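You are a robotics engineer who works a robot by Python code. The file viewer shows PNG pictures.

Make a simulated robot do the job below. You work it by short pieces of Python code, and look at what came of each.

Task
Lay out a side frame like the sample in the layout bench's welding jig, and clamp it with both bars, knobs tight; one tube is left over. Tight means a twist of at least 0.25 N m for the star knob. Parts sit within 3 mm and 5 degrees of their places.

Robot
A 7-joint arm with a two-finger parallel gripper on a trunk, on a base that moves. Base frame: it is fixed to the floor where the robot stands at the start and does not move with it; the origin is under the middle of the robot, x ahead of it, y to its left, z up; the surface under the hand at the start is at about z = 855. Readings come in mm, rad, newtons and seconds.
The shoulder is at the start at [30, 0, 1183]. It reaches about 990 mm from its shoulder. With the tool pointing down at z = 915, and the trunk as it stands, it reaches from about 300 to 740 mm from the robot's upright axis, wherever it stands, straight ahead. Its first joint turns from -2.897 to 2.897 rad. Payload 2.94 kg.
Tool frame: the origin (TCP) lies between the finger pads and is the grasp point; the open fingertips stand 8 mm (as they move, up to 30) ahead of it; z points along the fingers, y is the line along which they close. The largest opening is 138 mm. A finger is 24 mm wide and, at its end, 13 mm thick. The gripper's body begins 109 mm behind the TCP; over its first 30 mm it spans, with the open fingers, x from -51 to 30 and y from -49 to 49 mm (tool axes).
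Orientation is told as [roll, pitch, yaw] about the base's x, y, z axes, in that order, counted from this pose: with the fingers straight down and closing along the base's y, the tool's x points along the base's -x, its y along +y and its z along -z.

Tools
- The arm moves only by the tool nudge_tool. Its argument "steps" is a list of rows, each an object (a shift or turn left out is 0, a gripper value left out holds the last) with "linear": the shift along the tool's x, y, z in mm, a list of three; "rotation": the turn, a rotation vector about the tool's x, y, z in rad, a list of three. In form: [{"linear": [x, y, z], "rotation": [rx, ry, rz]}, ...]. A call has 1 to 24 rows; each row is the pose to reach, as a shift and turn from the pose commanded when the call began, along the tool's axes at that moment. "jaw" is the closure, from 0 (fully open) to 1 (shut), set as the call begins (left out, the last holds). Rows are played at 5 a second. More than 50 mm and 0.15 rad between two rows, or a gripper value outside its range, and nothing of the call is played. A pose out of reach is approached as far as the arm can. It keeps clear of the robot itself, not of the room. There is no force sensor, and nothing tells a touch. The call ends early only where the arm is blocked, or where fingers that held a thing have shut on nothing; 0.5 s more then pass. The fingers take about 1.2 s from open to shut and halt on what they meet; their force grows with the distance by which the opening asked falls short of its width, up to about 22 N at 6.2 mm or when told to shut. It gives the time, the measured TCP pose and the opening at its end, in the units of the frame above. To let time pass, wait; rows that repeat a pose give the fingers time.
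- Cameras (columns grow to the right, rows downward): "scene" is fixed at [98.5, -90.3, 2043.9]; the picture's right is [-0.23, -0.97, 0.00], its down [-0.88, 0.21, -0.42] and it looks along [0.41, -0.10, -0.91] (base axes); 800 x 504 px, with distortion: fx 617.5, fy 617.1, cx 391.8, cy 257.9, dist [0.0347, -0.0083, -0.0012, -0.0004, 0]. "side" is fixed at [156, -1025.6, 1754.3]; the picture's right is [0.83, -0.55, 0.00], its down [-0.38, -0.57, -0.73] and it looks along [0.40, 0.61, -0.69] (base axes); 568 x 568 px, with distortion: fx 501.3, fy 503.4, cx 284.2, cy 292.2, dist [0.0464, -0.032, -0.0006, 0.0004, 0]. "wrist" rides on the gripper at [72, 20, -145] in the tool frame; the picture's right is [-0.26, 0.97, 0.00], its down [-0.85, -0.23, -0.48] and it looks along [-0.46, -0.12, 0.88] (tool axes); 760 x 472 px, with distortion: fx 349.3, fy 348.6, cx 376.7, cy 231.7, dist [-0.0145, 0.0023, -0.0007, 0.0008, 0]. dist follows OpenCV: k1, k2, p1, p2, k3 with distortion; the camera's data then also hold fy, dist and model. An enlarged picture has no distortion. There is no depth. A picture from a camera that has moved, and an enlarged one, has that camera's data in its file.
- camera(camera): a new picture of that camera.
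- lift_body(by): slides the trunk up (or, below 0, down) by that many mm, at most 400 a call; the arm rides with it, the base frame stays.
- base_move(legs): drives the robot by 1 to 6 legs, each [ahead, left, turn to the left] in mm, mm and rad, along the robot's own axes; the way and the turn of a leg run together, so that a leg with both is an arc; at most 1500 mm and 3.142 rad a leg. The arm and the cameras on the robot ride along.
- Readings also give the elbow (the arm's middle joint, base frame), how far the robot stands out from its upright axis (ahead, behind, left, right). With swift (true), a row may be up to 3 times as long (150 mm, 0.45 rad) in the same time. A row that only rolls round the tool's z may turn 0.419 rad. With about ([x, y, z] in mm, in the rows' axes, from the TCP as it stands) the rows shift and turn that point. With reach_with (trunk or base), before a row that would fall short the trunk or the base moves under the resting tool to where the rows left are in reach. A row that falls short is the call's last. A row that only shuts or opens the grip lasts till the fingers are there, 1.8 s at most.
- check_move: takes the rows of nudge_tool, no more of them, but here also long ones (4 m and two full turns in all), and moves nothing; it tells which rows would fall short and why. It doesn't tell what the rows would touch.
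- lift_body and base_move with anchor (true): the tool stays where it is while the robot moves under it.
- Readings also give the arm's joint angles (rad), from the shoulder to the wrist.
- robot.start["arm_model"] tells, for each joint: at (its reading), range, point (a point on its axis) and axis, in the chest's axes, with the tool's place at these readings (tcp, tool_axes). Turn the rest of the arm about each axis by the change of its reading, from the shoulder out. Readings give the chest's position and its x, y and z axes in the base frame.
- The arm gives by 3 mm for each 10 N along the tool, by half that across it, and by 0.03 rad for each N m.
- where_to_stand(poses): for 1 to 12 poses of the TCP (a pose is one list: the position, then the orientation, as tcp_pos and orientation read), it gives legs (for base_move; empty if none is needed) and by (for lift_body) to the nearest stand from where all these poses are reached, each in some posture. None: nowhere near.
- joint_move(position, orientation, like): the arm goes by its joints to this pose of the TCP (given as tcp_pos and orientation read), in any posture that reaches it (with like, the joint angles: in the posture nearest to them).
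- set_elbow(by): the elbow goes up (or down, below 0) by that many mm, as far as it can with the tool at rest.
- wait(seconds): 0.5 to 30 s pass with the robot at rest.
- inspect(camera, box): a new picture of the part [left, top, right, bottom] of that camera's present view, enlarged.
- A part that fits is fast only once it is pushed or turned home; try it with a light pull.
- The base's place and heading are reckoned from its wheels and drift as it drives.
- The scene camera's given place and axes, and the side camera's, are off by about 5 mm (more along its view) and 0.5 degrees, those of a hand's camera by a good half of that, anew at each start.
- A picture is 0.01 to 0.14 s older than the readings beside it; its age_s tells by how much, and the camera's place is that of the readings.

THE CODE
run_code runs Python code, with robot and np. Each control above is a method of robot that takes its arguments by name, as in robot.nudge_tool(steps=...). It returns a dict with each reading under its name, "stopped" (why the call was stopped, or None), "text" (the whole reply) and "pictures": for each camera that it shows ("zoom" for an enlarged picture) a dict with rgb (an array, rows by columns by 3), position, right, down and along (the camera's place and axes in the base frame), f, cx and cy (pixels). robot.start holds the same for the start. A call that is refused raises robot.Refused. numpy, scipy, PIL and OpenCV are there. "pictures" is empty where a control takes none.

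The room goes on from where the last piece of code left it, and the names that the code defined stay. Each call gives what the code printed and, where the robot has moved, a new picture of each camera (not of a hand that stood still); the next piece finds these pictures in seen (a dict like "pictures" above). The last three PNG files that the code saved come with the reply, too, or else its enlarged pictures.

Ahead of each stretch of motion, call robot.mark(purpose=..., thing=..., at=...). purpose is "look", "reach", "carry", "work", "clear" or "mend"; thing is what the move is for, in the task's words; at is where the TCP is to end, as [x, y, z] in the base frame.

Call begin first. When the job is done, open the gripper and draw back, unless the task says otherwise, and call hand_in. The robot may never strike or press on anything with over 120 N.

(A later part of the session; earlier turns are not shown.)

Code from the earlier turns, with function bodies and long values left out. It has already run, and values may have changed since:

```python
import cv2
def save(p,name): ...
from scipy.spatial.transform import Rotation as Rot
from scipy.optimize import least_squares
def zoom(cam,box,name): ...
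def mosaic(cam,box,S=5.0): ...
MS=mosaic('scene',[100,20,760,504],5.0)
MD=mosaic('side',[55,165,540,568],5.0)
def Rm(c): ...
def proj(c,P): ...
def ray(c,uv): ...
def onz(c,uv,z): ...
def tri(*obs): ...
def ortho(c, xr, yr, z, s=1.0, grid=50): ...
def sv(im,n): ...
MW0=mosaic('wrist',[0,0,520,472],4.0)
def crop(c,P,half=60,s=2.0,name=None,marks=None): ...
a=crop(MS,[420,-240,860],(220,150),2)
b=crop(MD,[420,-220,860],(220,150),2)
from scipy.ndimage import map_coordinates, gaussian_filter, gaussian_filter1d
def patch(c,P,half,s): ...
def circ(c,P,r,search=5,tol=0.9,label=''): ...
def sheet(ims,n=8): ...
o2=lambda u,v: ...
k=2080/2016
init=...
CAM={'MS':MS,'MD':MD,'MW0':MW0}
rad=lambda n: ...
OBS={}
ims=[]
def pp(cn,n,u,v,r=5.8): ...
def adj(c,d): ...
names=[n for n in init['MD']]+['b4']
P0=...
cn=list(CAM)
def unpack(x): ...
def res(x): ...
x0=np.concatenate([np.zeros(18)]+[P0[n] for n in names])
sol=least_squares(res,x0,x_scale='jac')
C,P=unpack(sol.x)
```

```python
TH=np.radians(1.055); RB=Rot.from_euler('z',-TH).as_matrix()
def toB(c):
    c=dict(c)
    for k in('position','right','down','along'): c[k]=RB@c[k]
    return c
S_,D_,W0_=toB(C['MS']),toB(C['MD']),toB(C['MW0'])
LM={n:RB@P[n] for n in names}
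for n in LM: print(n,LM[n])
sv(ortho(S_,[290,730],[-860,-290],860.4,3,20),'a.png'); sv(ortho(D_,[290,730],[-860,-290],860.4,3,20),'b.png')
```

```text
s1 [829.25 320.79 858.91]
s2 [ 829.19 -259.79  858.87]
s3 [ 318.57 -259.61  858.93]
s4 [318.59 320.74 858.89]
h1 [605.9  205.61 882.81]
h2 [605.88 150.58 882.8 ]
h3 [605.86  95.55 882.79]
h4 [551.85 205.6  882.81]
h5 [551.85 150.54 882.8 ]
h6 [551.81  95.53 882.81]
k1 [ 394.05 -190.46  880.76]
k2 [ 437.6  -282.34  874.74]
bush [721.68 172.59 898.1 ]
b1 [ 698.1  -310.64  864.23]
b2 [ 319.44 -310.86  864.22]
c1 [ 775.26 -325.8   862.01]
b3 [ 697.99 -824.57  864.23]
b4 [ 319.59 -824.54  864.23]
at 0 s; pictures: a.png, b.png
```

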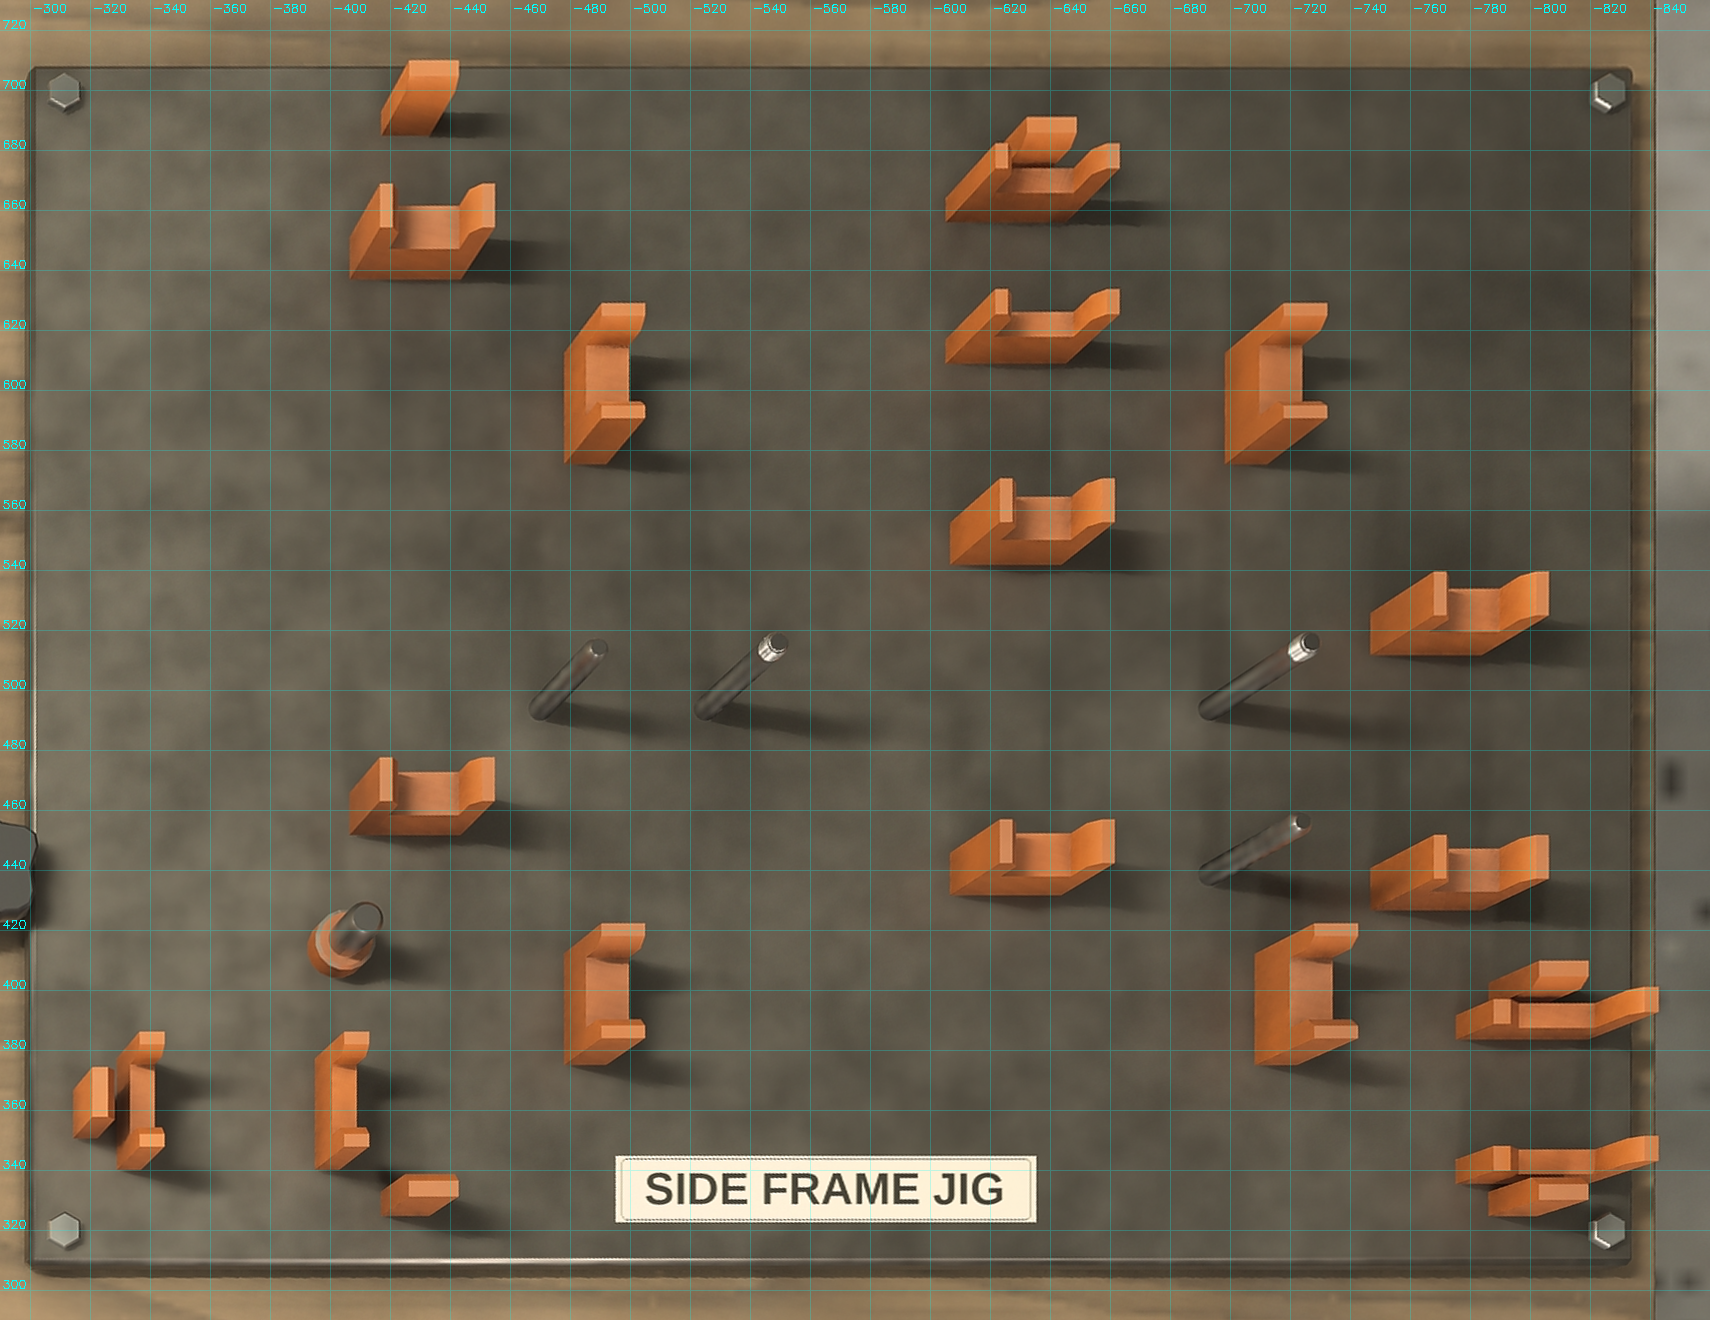

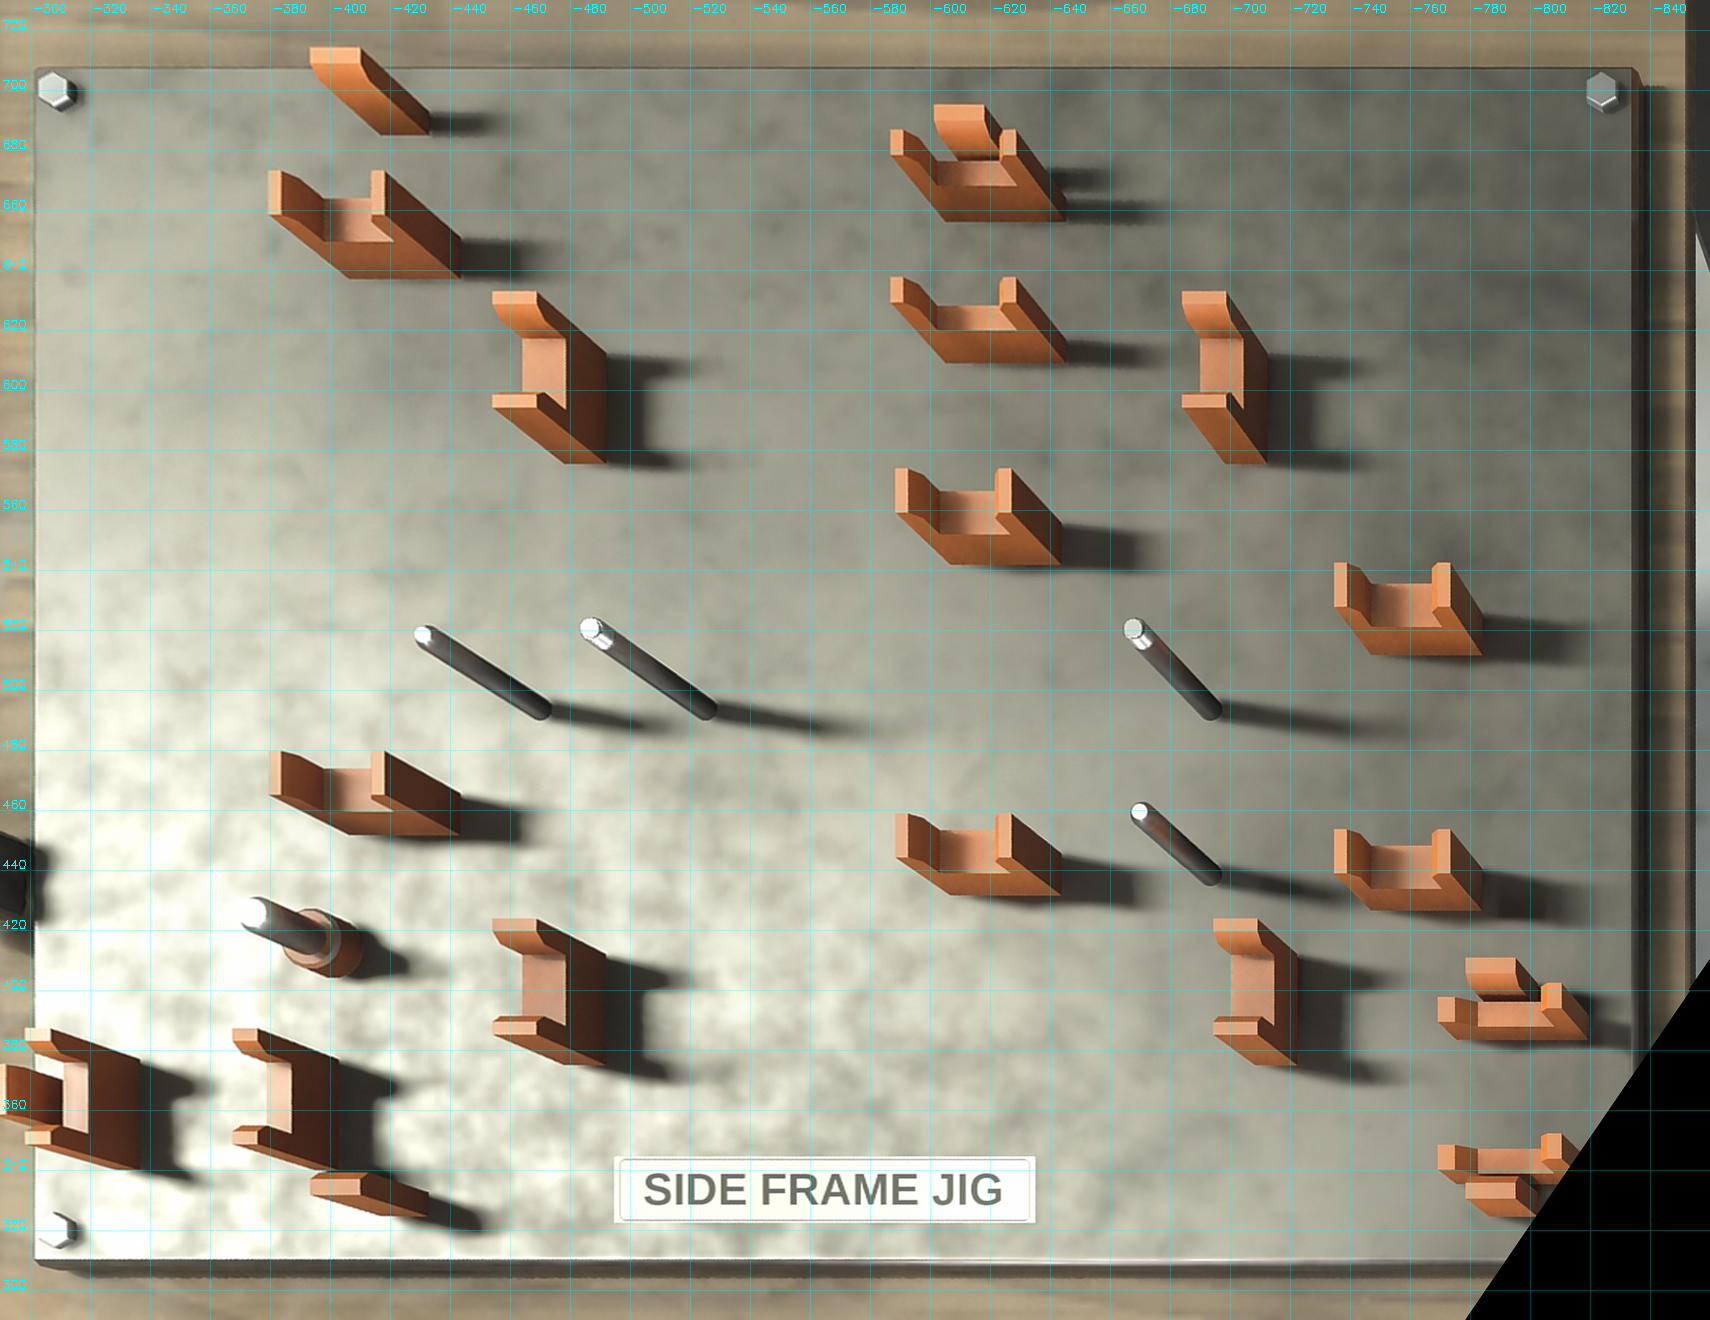

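```python
def o3(c,u,v): return proj(c,[730-v/3,-290-u/3,860.4])
def t3(a,b): 
    p,e=tri((S_,o3(S_,*a)),(D_,o3(D_,*b))); return p,round(e[0],2)
for n,a,b in [('stop top far-left',(409,61),(310,48)),('stop top near-right',(458,76),(360,63)),('saddle top outer L',(380,184),(269,171)),('saddle top inner L',(392,227),(282,214)),('saddle top outer R',(494,184),(385,171)),('saddle floor R',(459,248),(393,241)),
 ('stud1',(777,643),(590,627)),('pin1',(599,648),(422,634)),('stud2',(1309,642),(1133,628)),('pin2',(1302,821),(1139,811)),('axle pin',(367,916),(253,912)),
 ('sock stop',(1027,117),(934,105)),('sock stop near',(1076,133),(984,120)),('sock saddle',(1119,143),(1017,130)),('sock floor',(1073,336),(1018,330)),
 ('caster stop far',(1539,961),(1466,958)),('caster stop near',(1539,1200),(1466,1198)),('caster saddle',(1658,987),(1561,983)),('caster saddle low',(1494,999),(1438,997)),
 ('tip stop',(92,1067),(-9,1064)),('near stop',(409,1196),(311,1194))]: print(n,*t3(a,b))
sv(ortho(S_,[300,830],[-230,320],888,3,20),'a.png'); sv(ortho(W0_,[300,830],[-230,320],888,3,20),'b.png'); sv(ortho(D_,[300,830],[-230,320],888,3,20),'c.png')
```

```text
stop top far-left [ 692.66 -417.02  893.47] 0.0
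stop top near-right [ 687.92 -432.96  893.3 ] 0.03
saddle top outer L [ 650.97 -406.59  897.23] 0.03
saddle top inner L [ 637.3  -410.56  896.95] 0.05
saddle top outer R [ 651.11 -443.49  896.97] 0.02
saddle floor R [ 636.92 -436.36  882.8 ] 0.09
stud1 [ 493.92 -524.9   923.02] 0.23
pin1 [ 493.64 -470.06  918.92] 0.1
stud2 [ 494.09 -693.    922.61] 0.04
pin2 [ 438.89 -693.11  918.28] 0.03
axle pin [ 414.09 -402.12  898.17] 0.25
sock stop [ 674.48 -617.26  893.41] 0.06
sock stop near [ 669.56 -633.26  893.26] 0.11
sock saddle [ 664.38 -645.43  896.8 ] 0.06
sock floor [ 609.31 -638.33  880.29] 0.04
caster stop far [ 402.41 -786.46  887.91] 0.11
caster stop near [ 324.73 -786.47  887.94] 0.02
caster saddle [ 391.62 -819.41  897.05] 0.1
caster saddle low [ 391.65 -775.55  881.55] 0.1
tip stop [ 366.71 -314.37  893.19] 0.07
near stop [ 324.94 -417.11  893.18] 0.04
at 0 s; pictures: a.png, b.png, c.png
```

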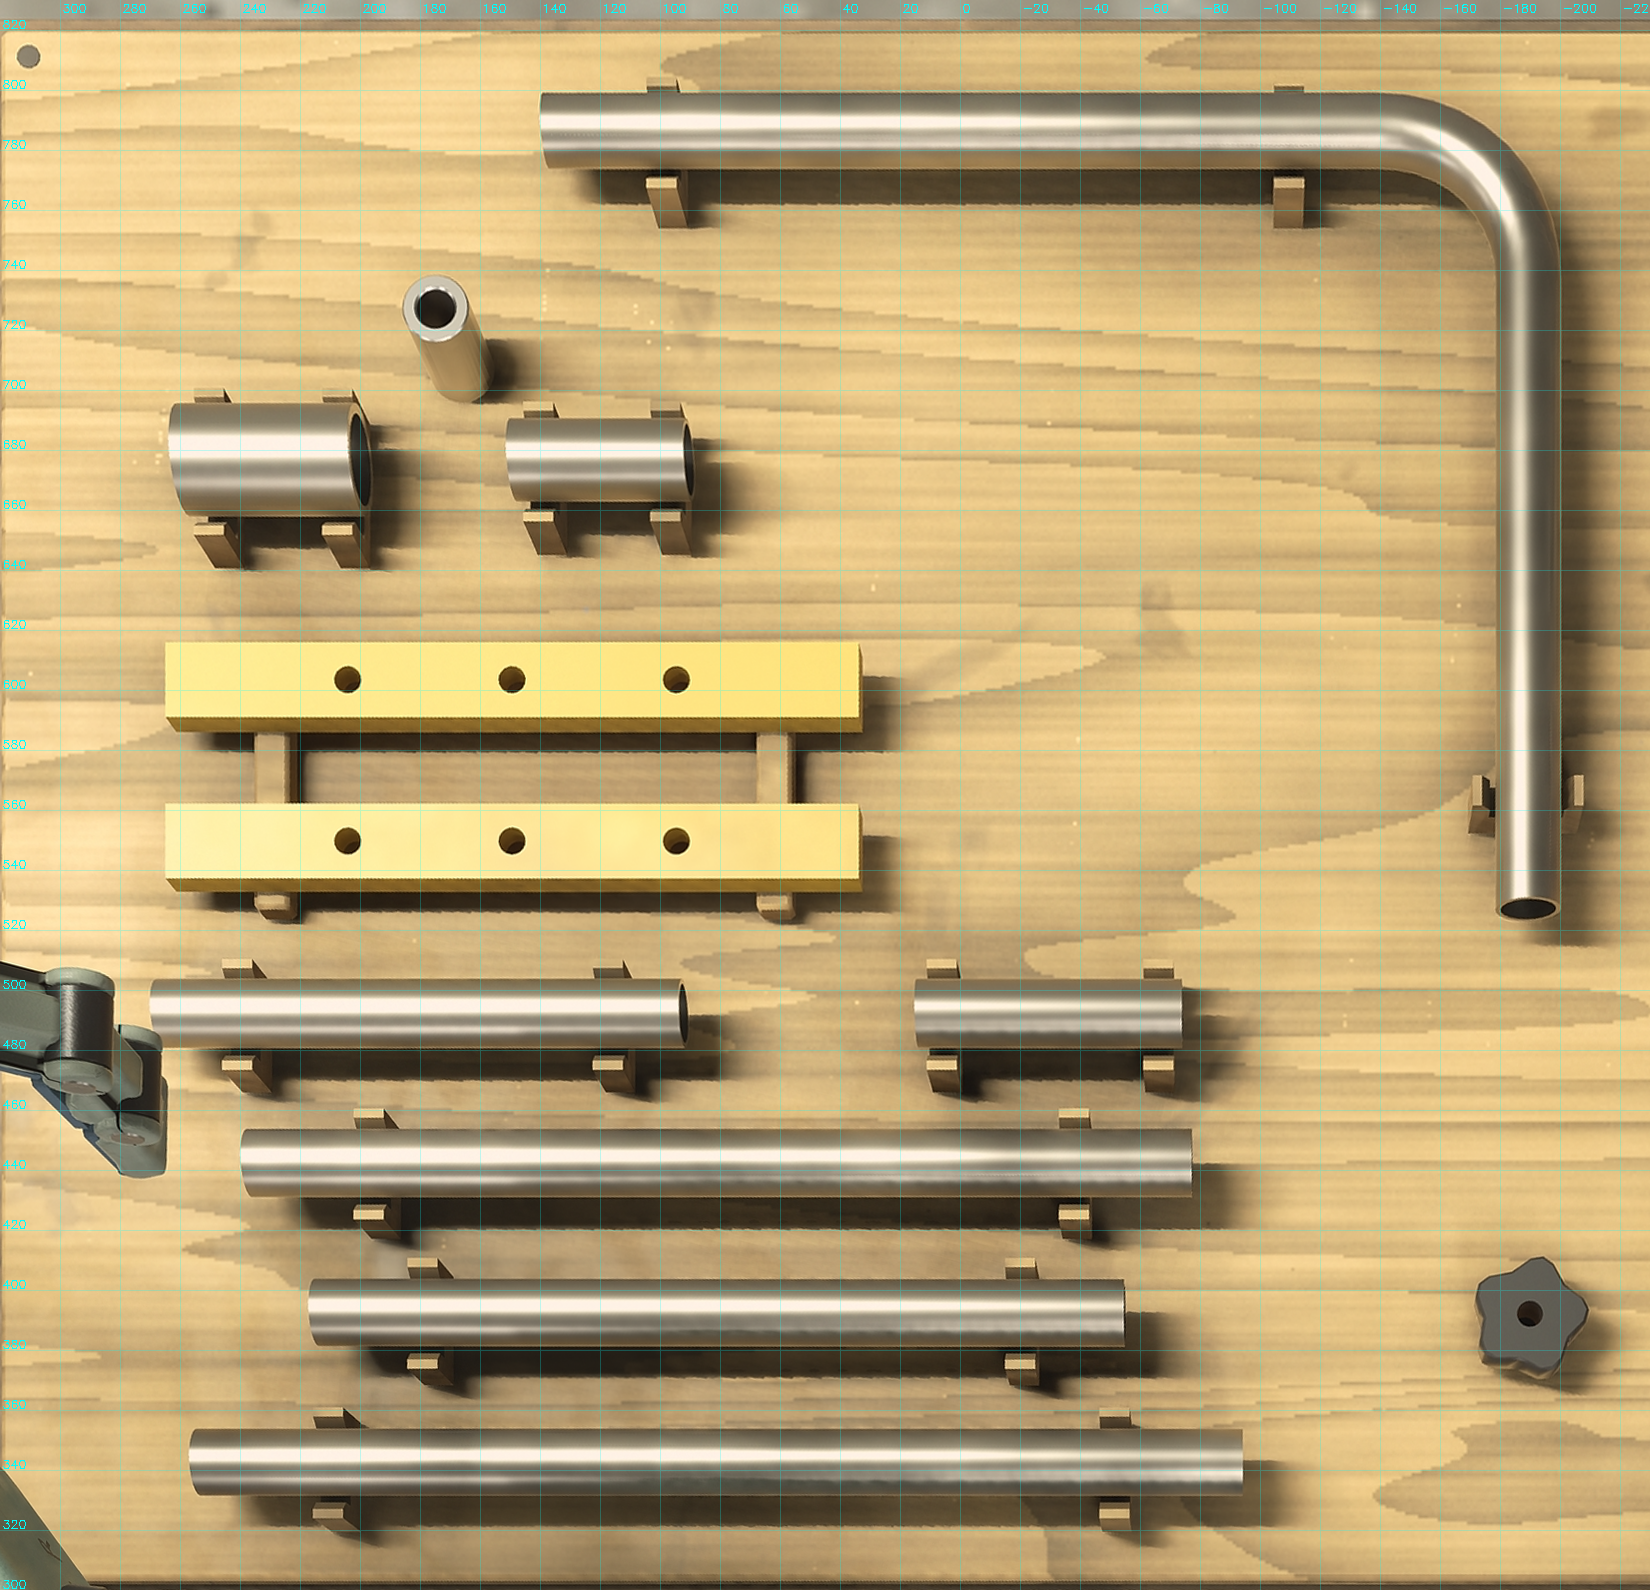

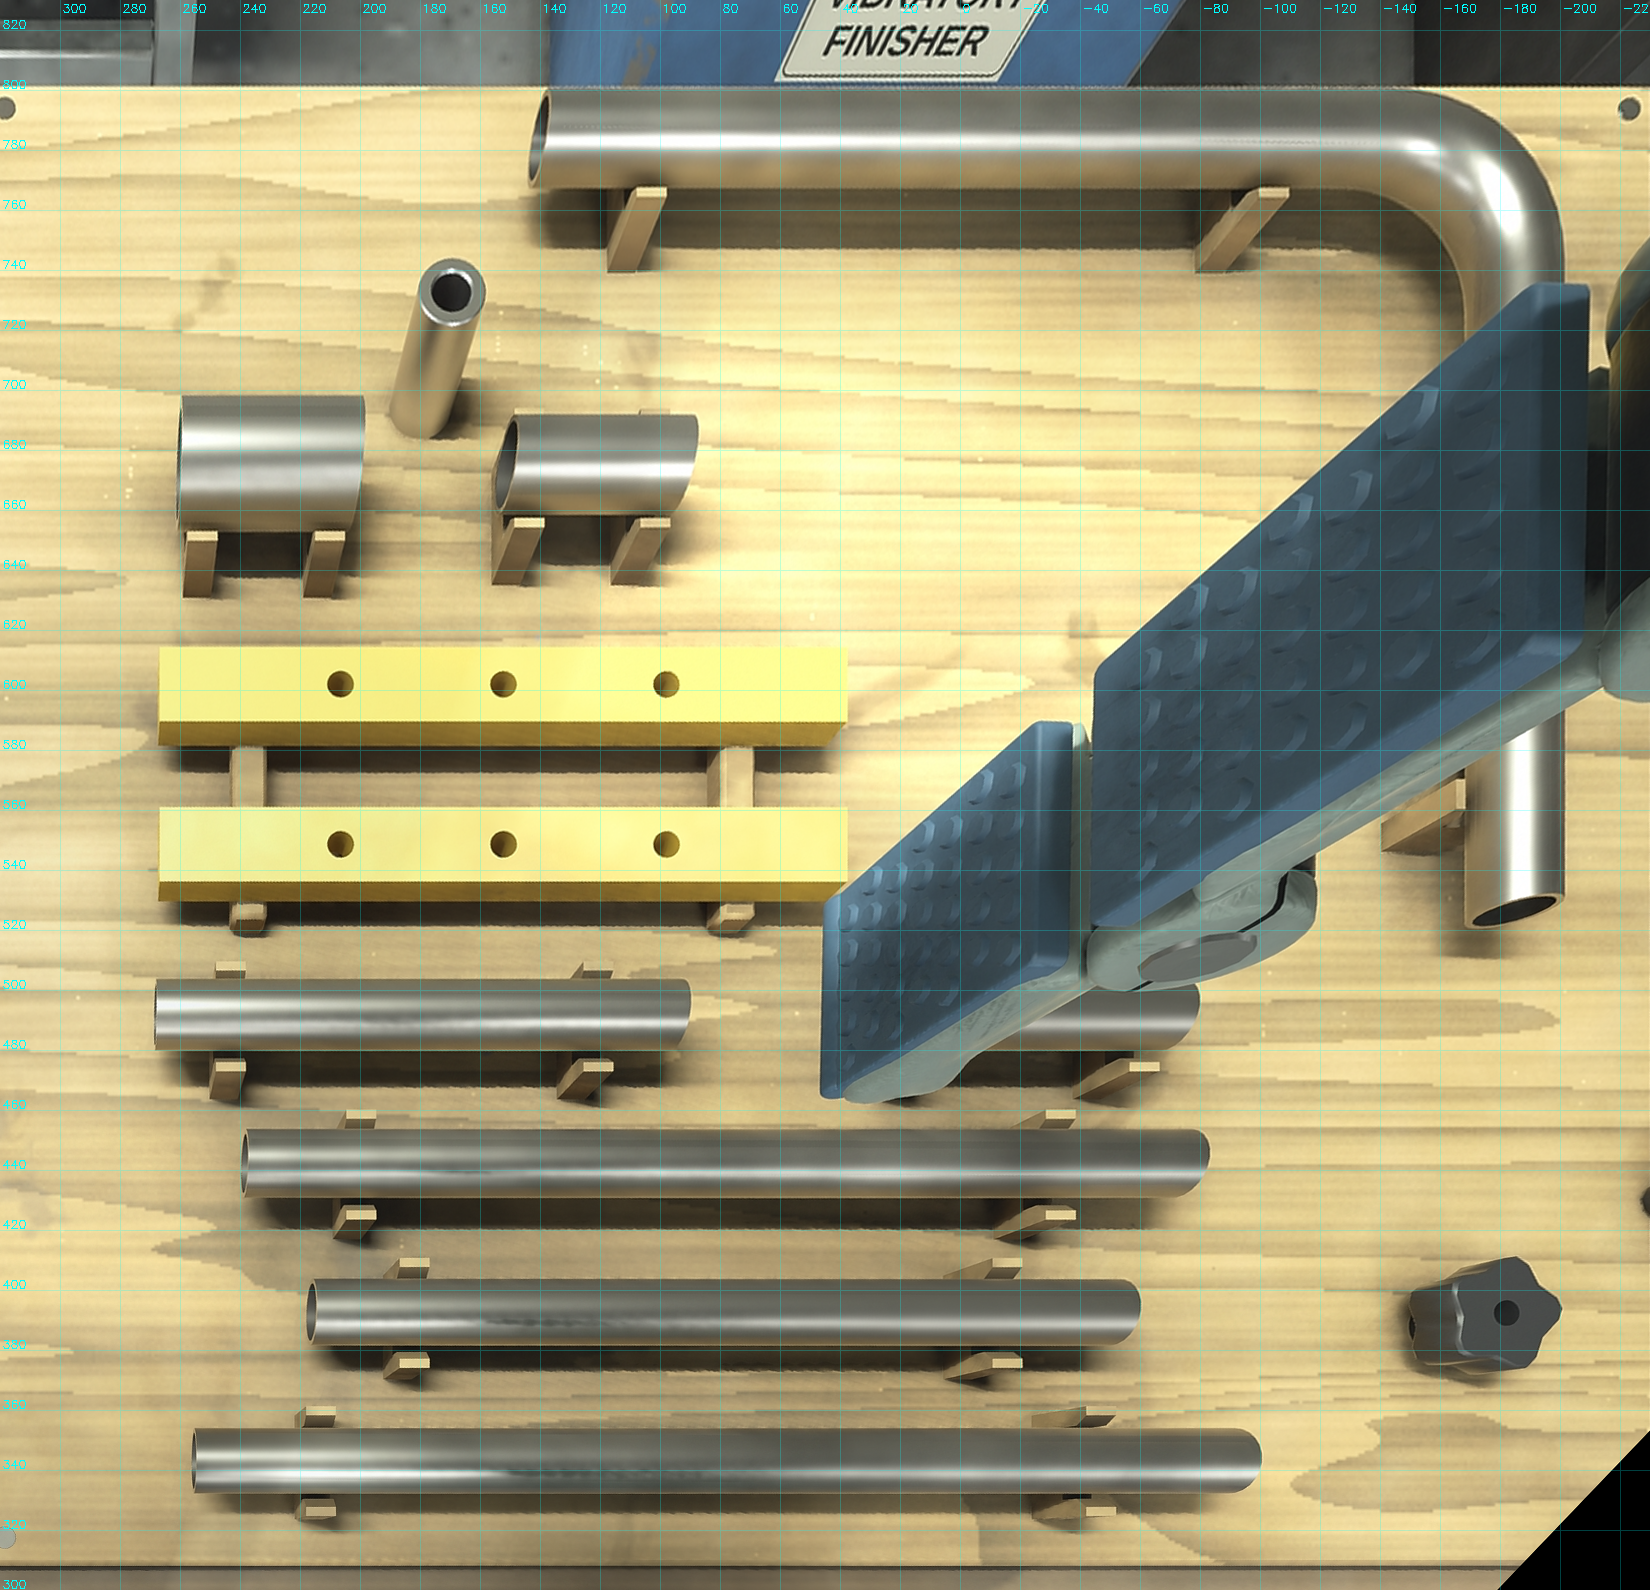

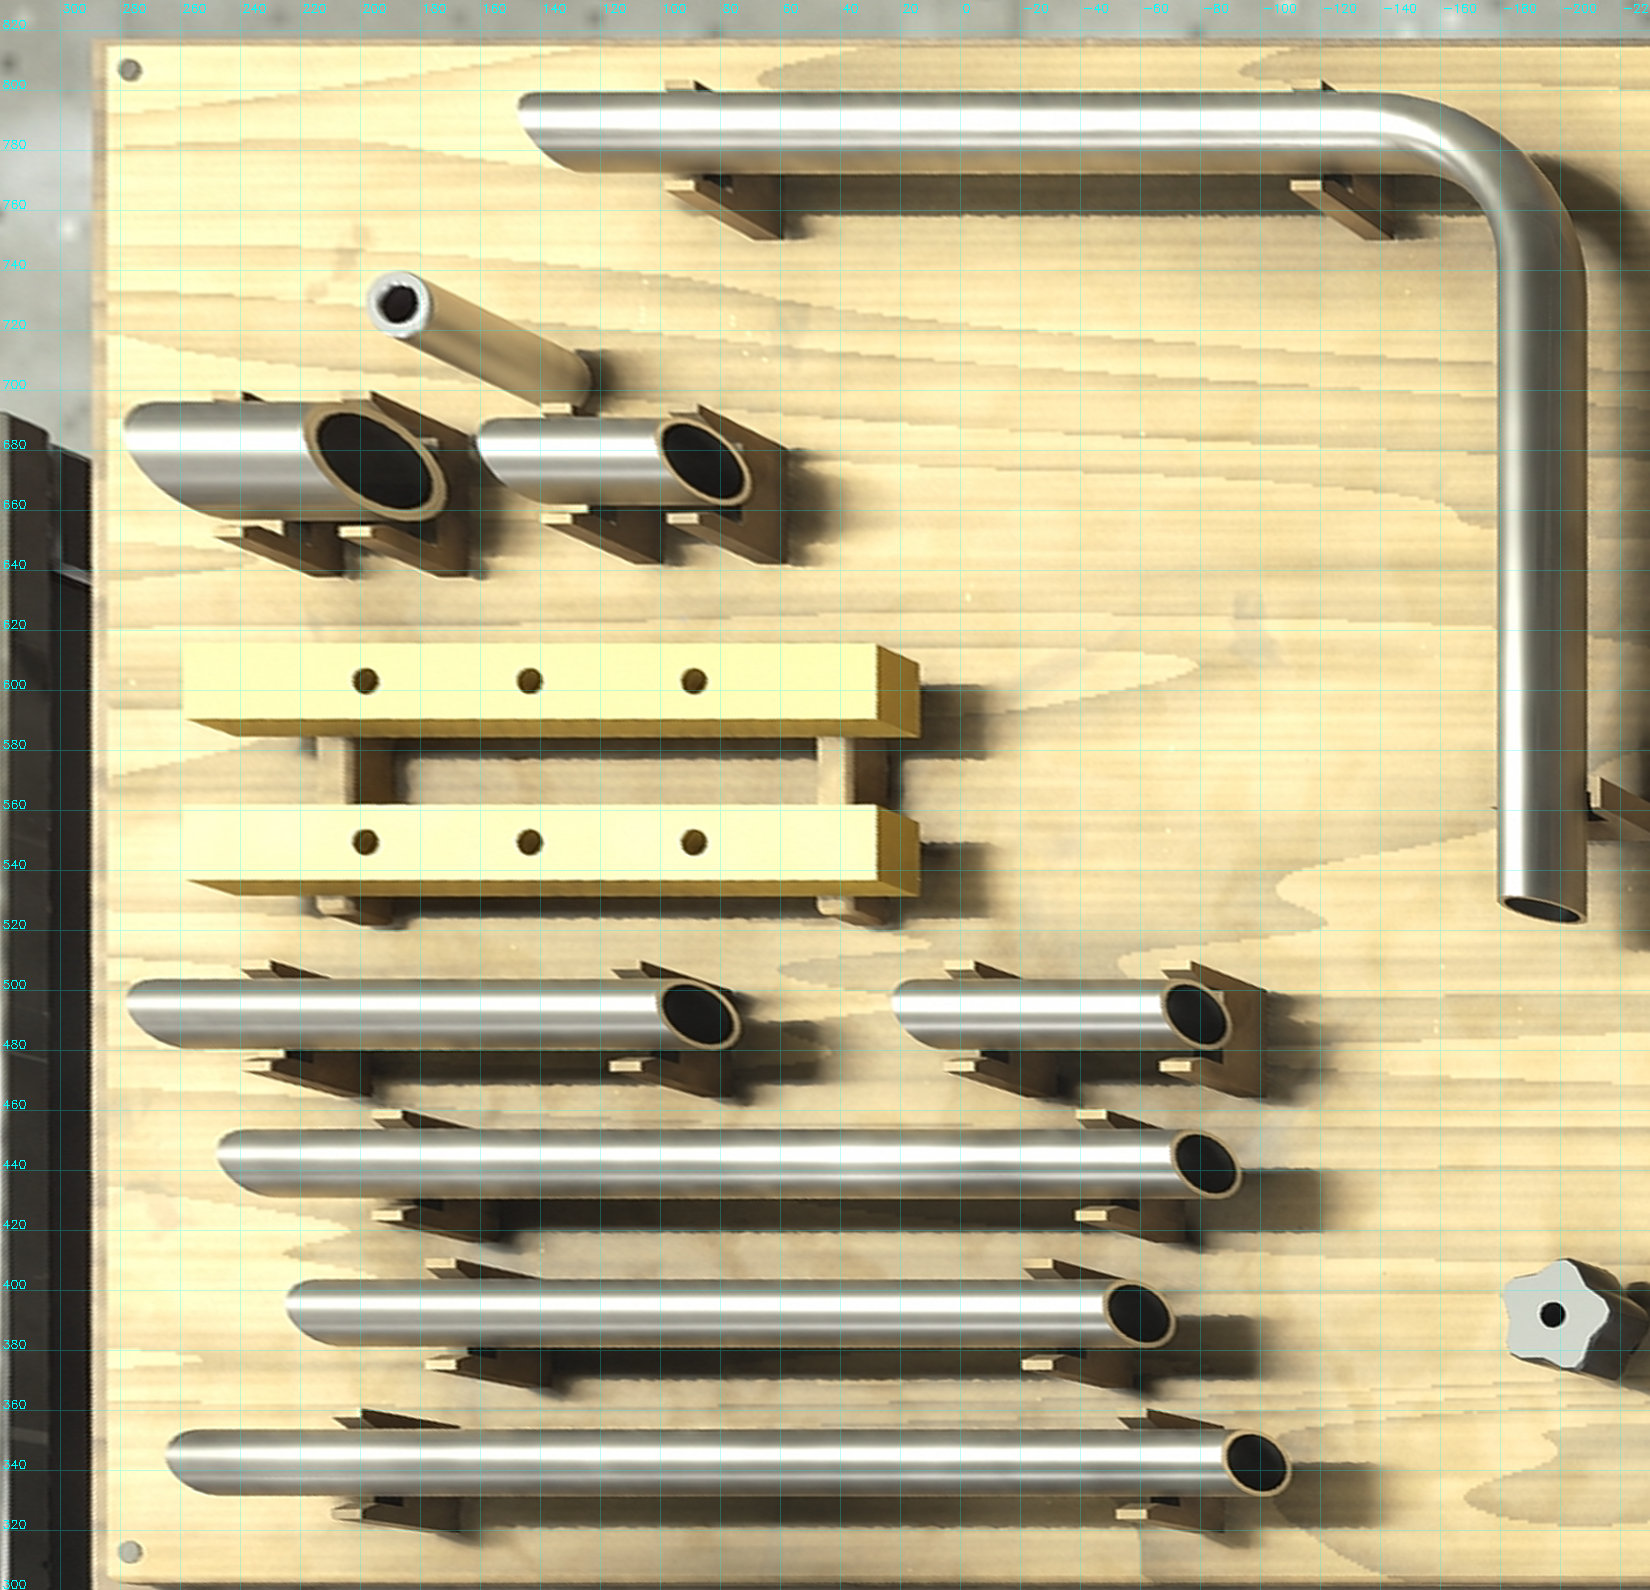

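```python
z1=zoom('side',[0,230,300,568],'a'); z2=zoom('wrist',[0,0,400,200],'b'); z3=zoom('scene',[0,290,340,504],'c')
import itertools
def b2w(p): return RB.T@np.array(p,float)
poses=[list(b2w(p))+[0,0,y] for p,y in [((677,231,888),0),((722,173,885),0),((787,-88,888),0),((364,-797,893),-1.57),((636,-625,893),-1.57),((494,-693,930),0),((394,-190,875),0),((342,80,888),0),((359,-368,893),0)]]
print(robot.where_to_stand(poses=poses)['text'])
```

```text
legs: [[300.0, -225.0, 0.0], [0.0, 0.0, 1.047]]
by: -300.0
at 0 s; pictures: scene, wrist, side, a.png, b.png, c.png
```

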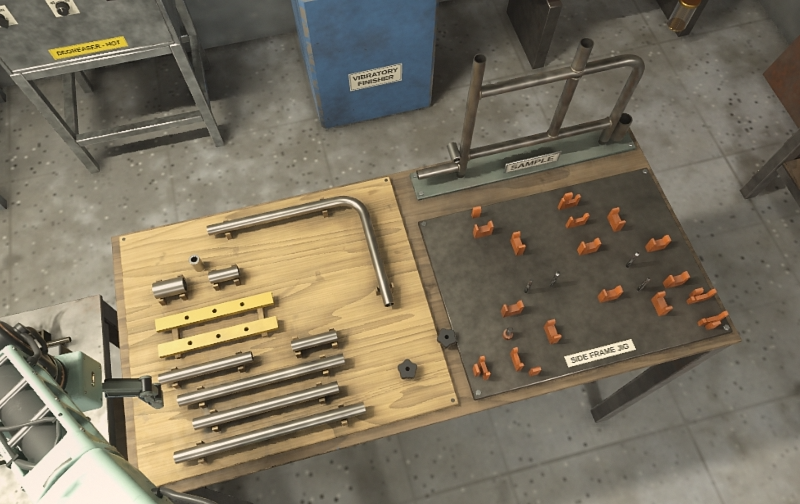

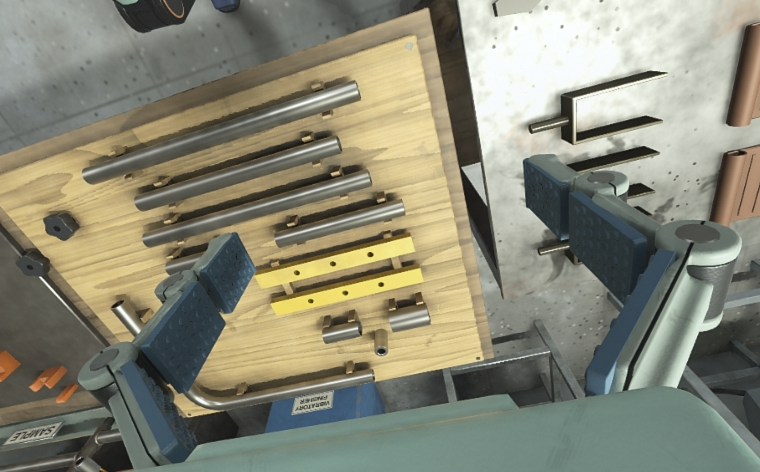

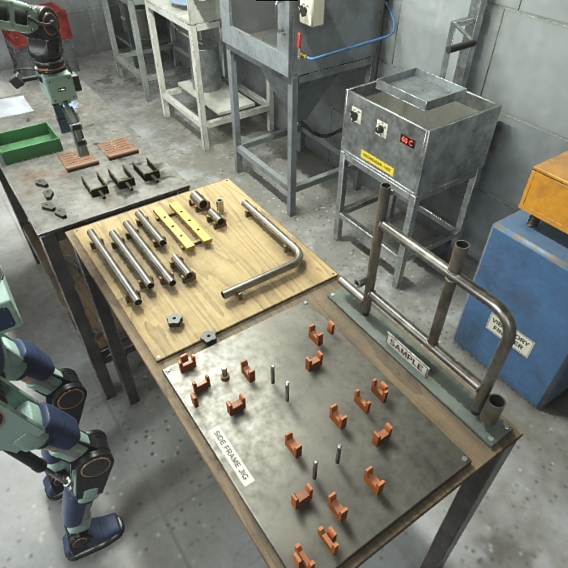

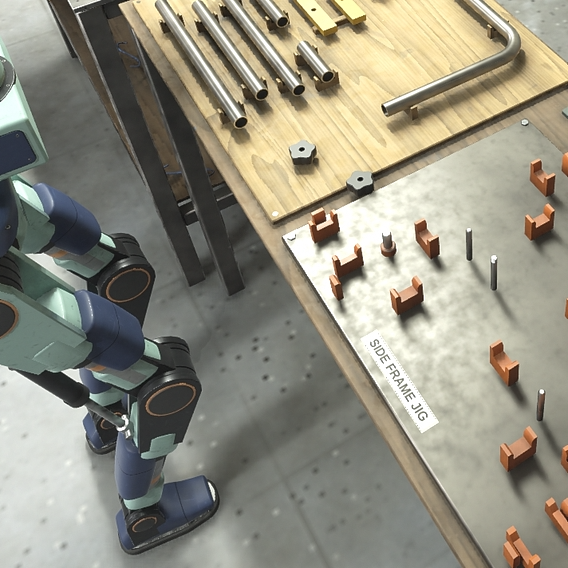

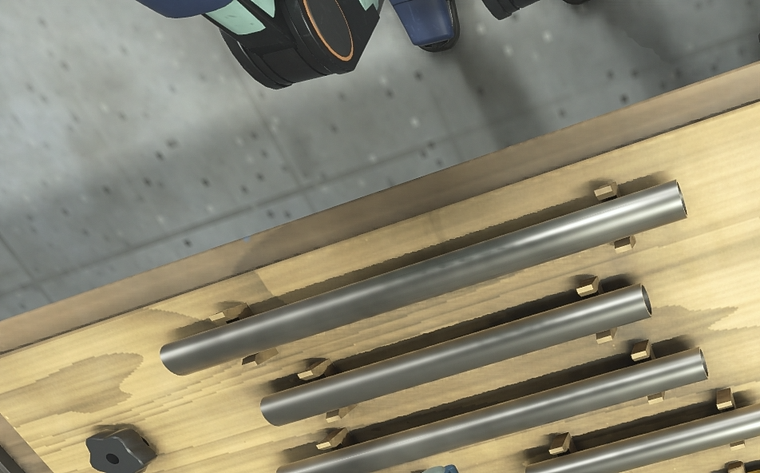

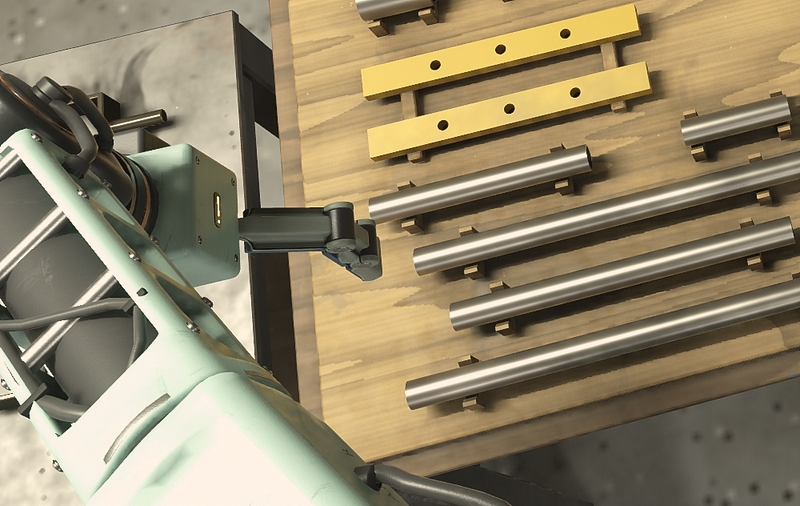

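```python
AM=robot.start['arm_model']; q0=np.array(AM['at']); JP=np.array(AM['point']); JA=np.array(AM['axis']); JA/=np.linalg.norm(JA,axis=1)[:,None]; JR=np.array(AM['range'])
R0=np.array([[-1,0,0],[0,1,0],[0,0,-1.]])
def fk(q):
    R=np.eye(3); t=np.zeros(3); pts=[]
    for i in range(7):
        pts.append(R@JP[i]+t)
        Ri=Rot.from_rotvec(JA[i]*(q[i]-q0[i])).as_matrix(); t=t+R@(JP[i]-Ri@JP[i]); R=R@Ri
    return R@np.array(AM['tcp'])+t,R@R0,np.array(pts)
def Rori(o): return Rot.from_euler('xyz',o).as_matrix()@R0
def ori(R): return Rot.from_matrix(R@R0.T).as_euler('xyz')
def row(p0,Rr,p,R): return dict(linear=[float(v) for v in Rr.T@(np.array(p,float)-p0)],rotation=[float(v) for v in Rot.from_matrix(Rr.T@R).as_rotvec()])
st=robot.start; p0=np.array(st['tcp_pos']); Rs=Rori(st['orientation'])
for x in (320,290,260,230,200):
  for yaw in (0,1.57):
    print(x,yaw,robot.check_move(steps=[row(p0,Rs,[x+60,0,1000],Rori([0,0,yaw])),row(p0,Rs,[x,0,865],Rori([0,0,yaw]))])['text'])
for uv in [(48,158),(140,320),(200,375),(218,495)]:
    d=ray(z1,uv)
    print(uv,[z1['position']+d*(y-z1['position'][1])/d[1] for y in(-150,-100,-50)])
```

```text
320 0 every row is in reach
320 1.57 every row is in reach
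290 0 every row is in reach
290 1.57 every row is in reach
260 0 would fall short: row 2 (row 2: joint 4 at its end (1 is at the shoulder); short by 86.0 mm and 0.0 rad; the last pose is in reach with the trunk moved by -200.0 mm; with reach_with the robot looks for a place from which the rows are in reach)
260 1.57 would fall short: row 2 (row 2: joint 4 at its end (1 is at the shoulder); short by 85.0 mm and 0.0 rad; the last pose is in reach with the trunk moved by -200.0 mm; with reach_with the robot looks for a place from which the rows are in reach)
230 0 would fall short: row 2 (row 2: joint 4 at its end (1 is at the shoulder); short by 136.0 mm and 0.0 rad; the last pose is in reach with the trunk moved by -250.0 mm; with reach_with the robot looks for a place from which the rows are in reach)
230 1.57 would fall short: row 2 (row 2: joint 4 at its end (1 is at the shoulder); short by 136.0 mm and 0.0 rad; the last pose is in reach with the trunk moved by -250.0 mm; with reach_with the robot looks for a place from which the rows are in reach)
200 0 would fall short: row 1, 2 (row 1: joint 4 at its end (1 is at the shoulder); short by 36.0 mm and 0.0 rad; the last pose is in reach with the trunk moved by -300.0 mm; with reach_with the robot looks for a place from which the rows are in reach)
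200 1.57 would fall short: row 1, 2 (row 1: joint 4 at its end (1 is at the shoulder); short by 38.0 mm and 0.175 rad; the last pose is in reach with the trunk moved by -300.0 mm; with reach_with the robot looks for a place from which the rows are in reach)
(48, 158) [array([ 101.35, -150.  , 1005.92]), array([  98.23, -100.  ,  963.19]), array([ 95.11, -50.  , 920.45])]
(140, 320) [array([ 110.99, -150.  ,  647.03]), array([ 108.42, -100.  ,  583.8 ]), array([105.85, -50.  , 520.57])]
(200, 375) [array([ 154.45, -150.  ,  442.96]), array([ 154.36, -100.  ,  368.08]), array([154.27, -50.  , 293.2 ])]
(218, 495) [array([  94.1 , -150.  ,   38.05]), array([  90.57, -100.  ,  -59.95]), array([  87.04,  -50.  , -157.95])]
at 0 s; pictures: scene, wrist, side
```

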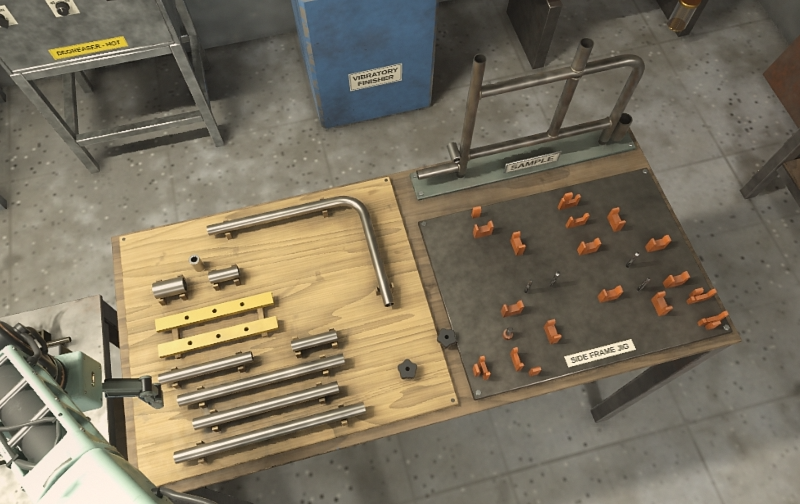

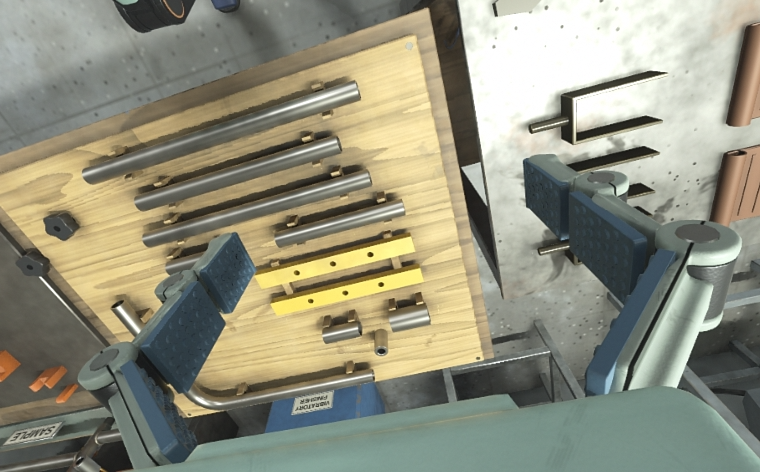

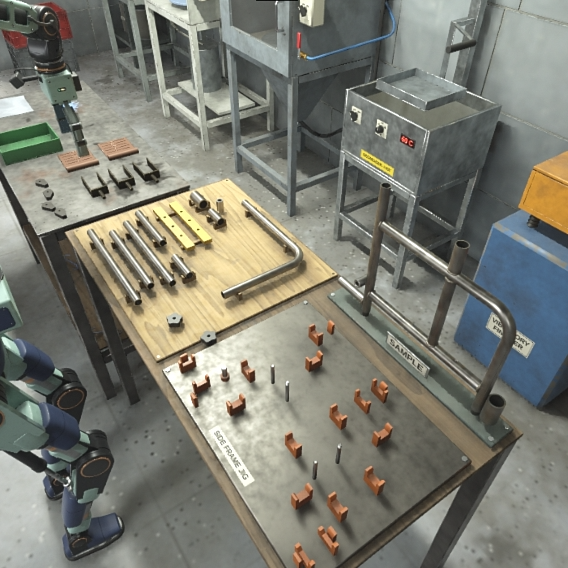

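```python
fl=zoom('wrist',[130,220,290,400],'a'); fr=zoom('wrist',[505,140,675,310],'b'); fs=zoom('side',[20,50,130,170],'c')
for q4 in(0.035,0.1,0.2,0.3,0.5,2.5,2.5656):
    q=q0.copy(); q[3]=q4; p=fk(q)[2]; print(q4,np.linalg.norm(p[5]-p[1]))
```

```text
0.035 711.0068816118581
0.1 712.4527480798363
0.2 713.2078554014229
0.3 712.1806660682305
0.5 704.7941243760863
2.5 288.99648943416037
2.5656 267.47209071475703
at 0 s; pictures: a.png, b.png, c.png
```

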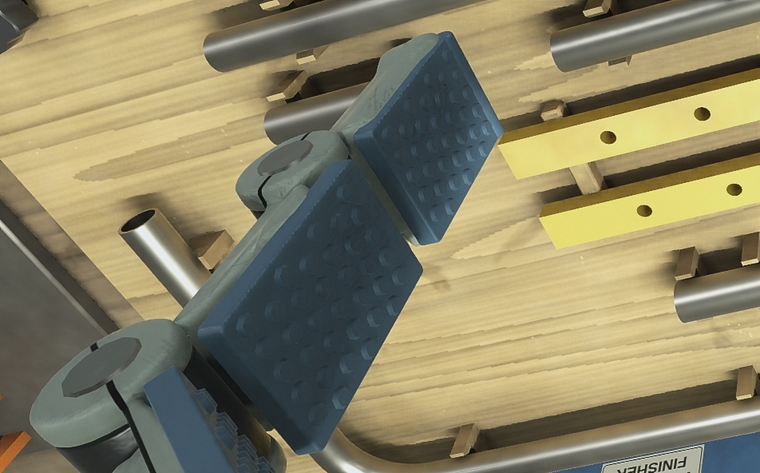

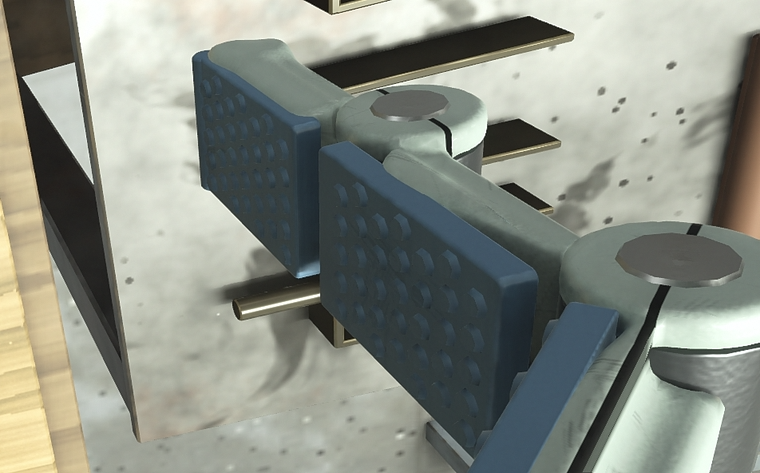

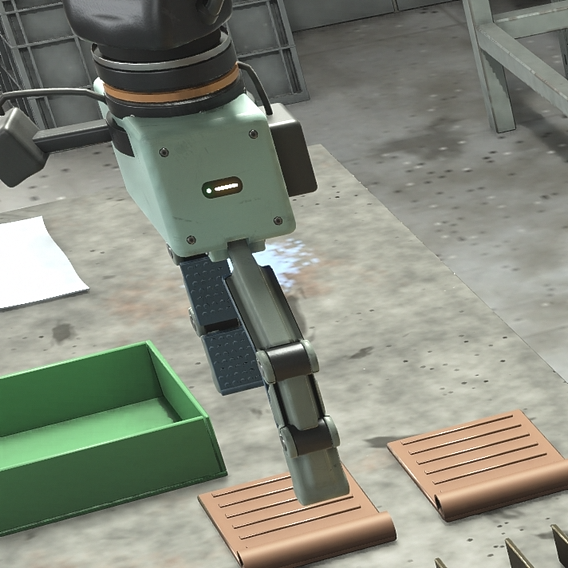

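```python
def intool(c,p,R):
    c=dict(c); c['position']=R.T@(c['position']-p)
    for k in('right','down','along'): c[k]=R.T@c[k]
    return c
def ony(c,uv,y):
    d=ray(c,uv); return c['position']+d*(y-c['position'][1])/d[1]
flT=intool(fl,p0,Rs); frT=intool(fr,p0,Rs); print(flT['position'],Rm(flT).round(4).tolist())
for uv in [(452,34),(502,130),(438,241),(372,132),(347,161),(423,270),(322,451),(217,332)]: print('L',ony(flT,uv,-68.9))
for uv in [(194,55),(203,187),(297,276),(297,128),(322,153),(322,303),(502,280)]: print('R',ony(frT,uv,68.9))
# rescale bench frame to true metric
cen=np.array([494,-525,860.4]); ks=1/1.0008
for c in(S_,D_,W0_): c['position']=cen+(c['position']-cen)*ks
LM={n:cen+(p-cen)*ks for n,p in LM.items()}
ZP=860.4; ZC=893.4
def prism(prof,axis,c,t):
    # prof: (s,z) with s across; axis = direction of the thickness ('x' or 'y')
    prof=np.array(prof,float); out=[]
    for sg in(-1,1):
        if axis=='x': out.append(np.stack([np.full(len(prof),c[0]+sg*t/2),c[1]+prof[:,0],prof[:,1]],1))
        else: out.append(np.stack([c[0]+prof[:,0],np.full(len(prof),c[1]+sg*t/2),prof[:,1]],1))
    return np.array(out)
def saddle(axis,c,t=14,d=22,zt=897.0,zc=891.0):
    w=d/2+0.5; zf=ZC-d/2
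    return prism([(-w-7,ZP),(w+7,ZP),(w+7,zt),(w+3,zt),(w,zc),(w,zf),(-w,zf),(-w,zc),(-w-3,zt),(-w-7,zt)],axis,c,t)
def stop(axis,c,sg,zt=893.3,th=8,zc=6):
    # c: centre of the back face; sg: direction towards the tube
    return prism([(0,ZP),(sg*th,ZP),(sg*th,zt-zc),(sg*(th-3),zt),(0,zt)],axis,c,16)
JIG={'A1':saddle('x',(644,-425.1)),'A2':saddle('x',(459,-425.1)),'As1':stop('y',(692.8,-425.1),-1),'As2':stop('y',(325,-425.1),1),
 'T1':saddle('y',(594,-485.1)),'T2':saddle('y',(594,-705.1)),'T3':saddle('x',(519,-765.1)),'T4':saddle('x',(434,-765.1)),
 'C1':saddle('y',(394,-485.1)),'C2':saddle('y',(394,-715.1)),'D1':saddle('x',(549,-625.1)),'D2':saddle('x',(439,-625.1)),
 'F1':saddle('x',(613,-625.1),8,25.4),'F2':saddle('x',(660.3,-625.1),8,25.4),'Fs':stop('y',(674.4,-625.1),-1),
 'E1':saddle('y',(359,-332.6),8),'E2':saddle('y',(359,-399),8),'Es':stop('x',(359,-314.5),-1),
 'Gs1':stop('y',(402.4,-794.3),-1,887.9),'Gs2':stop('y',(324.9,-794.3),1,887.9)}
def faces(V):
    n=V.shape[1]; return [V[0],V[1]]+[np.array([V[0,i],V[0,(i+1)%n],V[1,(i+1)%n],V[1,i]]) for i in range(n)]
def edges(V):
    n=V.shape[1]; return [(V[k,i],V[k,(i+1)%n]) for k in(0,1) for i in range(n)]+[(V[0,i],V[1,i]) for i in range(n)]
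from matplotlib.path import Path as MPath
```

```text
[  71.65   18.75 -145.35] [[-0.2624, 0.965, -0.0012], [-0.8485, -0.2315, -0.4757], [-0.4594, -0.1238, 0.8796]]
L [ 10.56 -68.9    4.8 ]
L [-12.02 -68.9    4.57]
L [-11.  -68.9 -29.2]
L [ 11.72 -68.9  -29.05]
L [ 12.16 -68.9  -37.11]
L [-11.11 -68.9  -35.91]
L [-10.54 -68.9  -69.15]
L [ 12.28 -68.9  -70.  ]
R [11.83 68.9   3.09]
R [-12.01  68.9    3.42]
R [ -9.71  68.9  -30.94]
R [ 13.01  68.9  -31.91]
R [ 12.25  68.9  -38.32]
R [ -9.77  68.9  -37.96]
R [ 13.67  68.9  -71.18]
Traceback (most recent call last):
  File "code14", line 39, in <module>
    from matplotlib.path import Path as MPath
ModuleNotFoundError: No module named 'matplotlib'
at 0 s; pictures: none, as the robot has not moved
```

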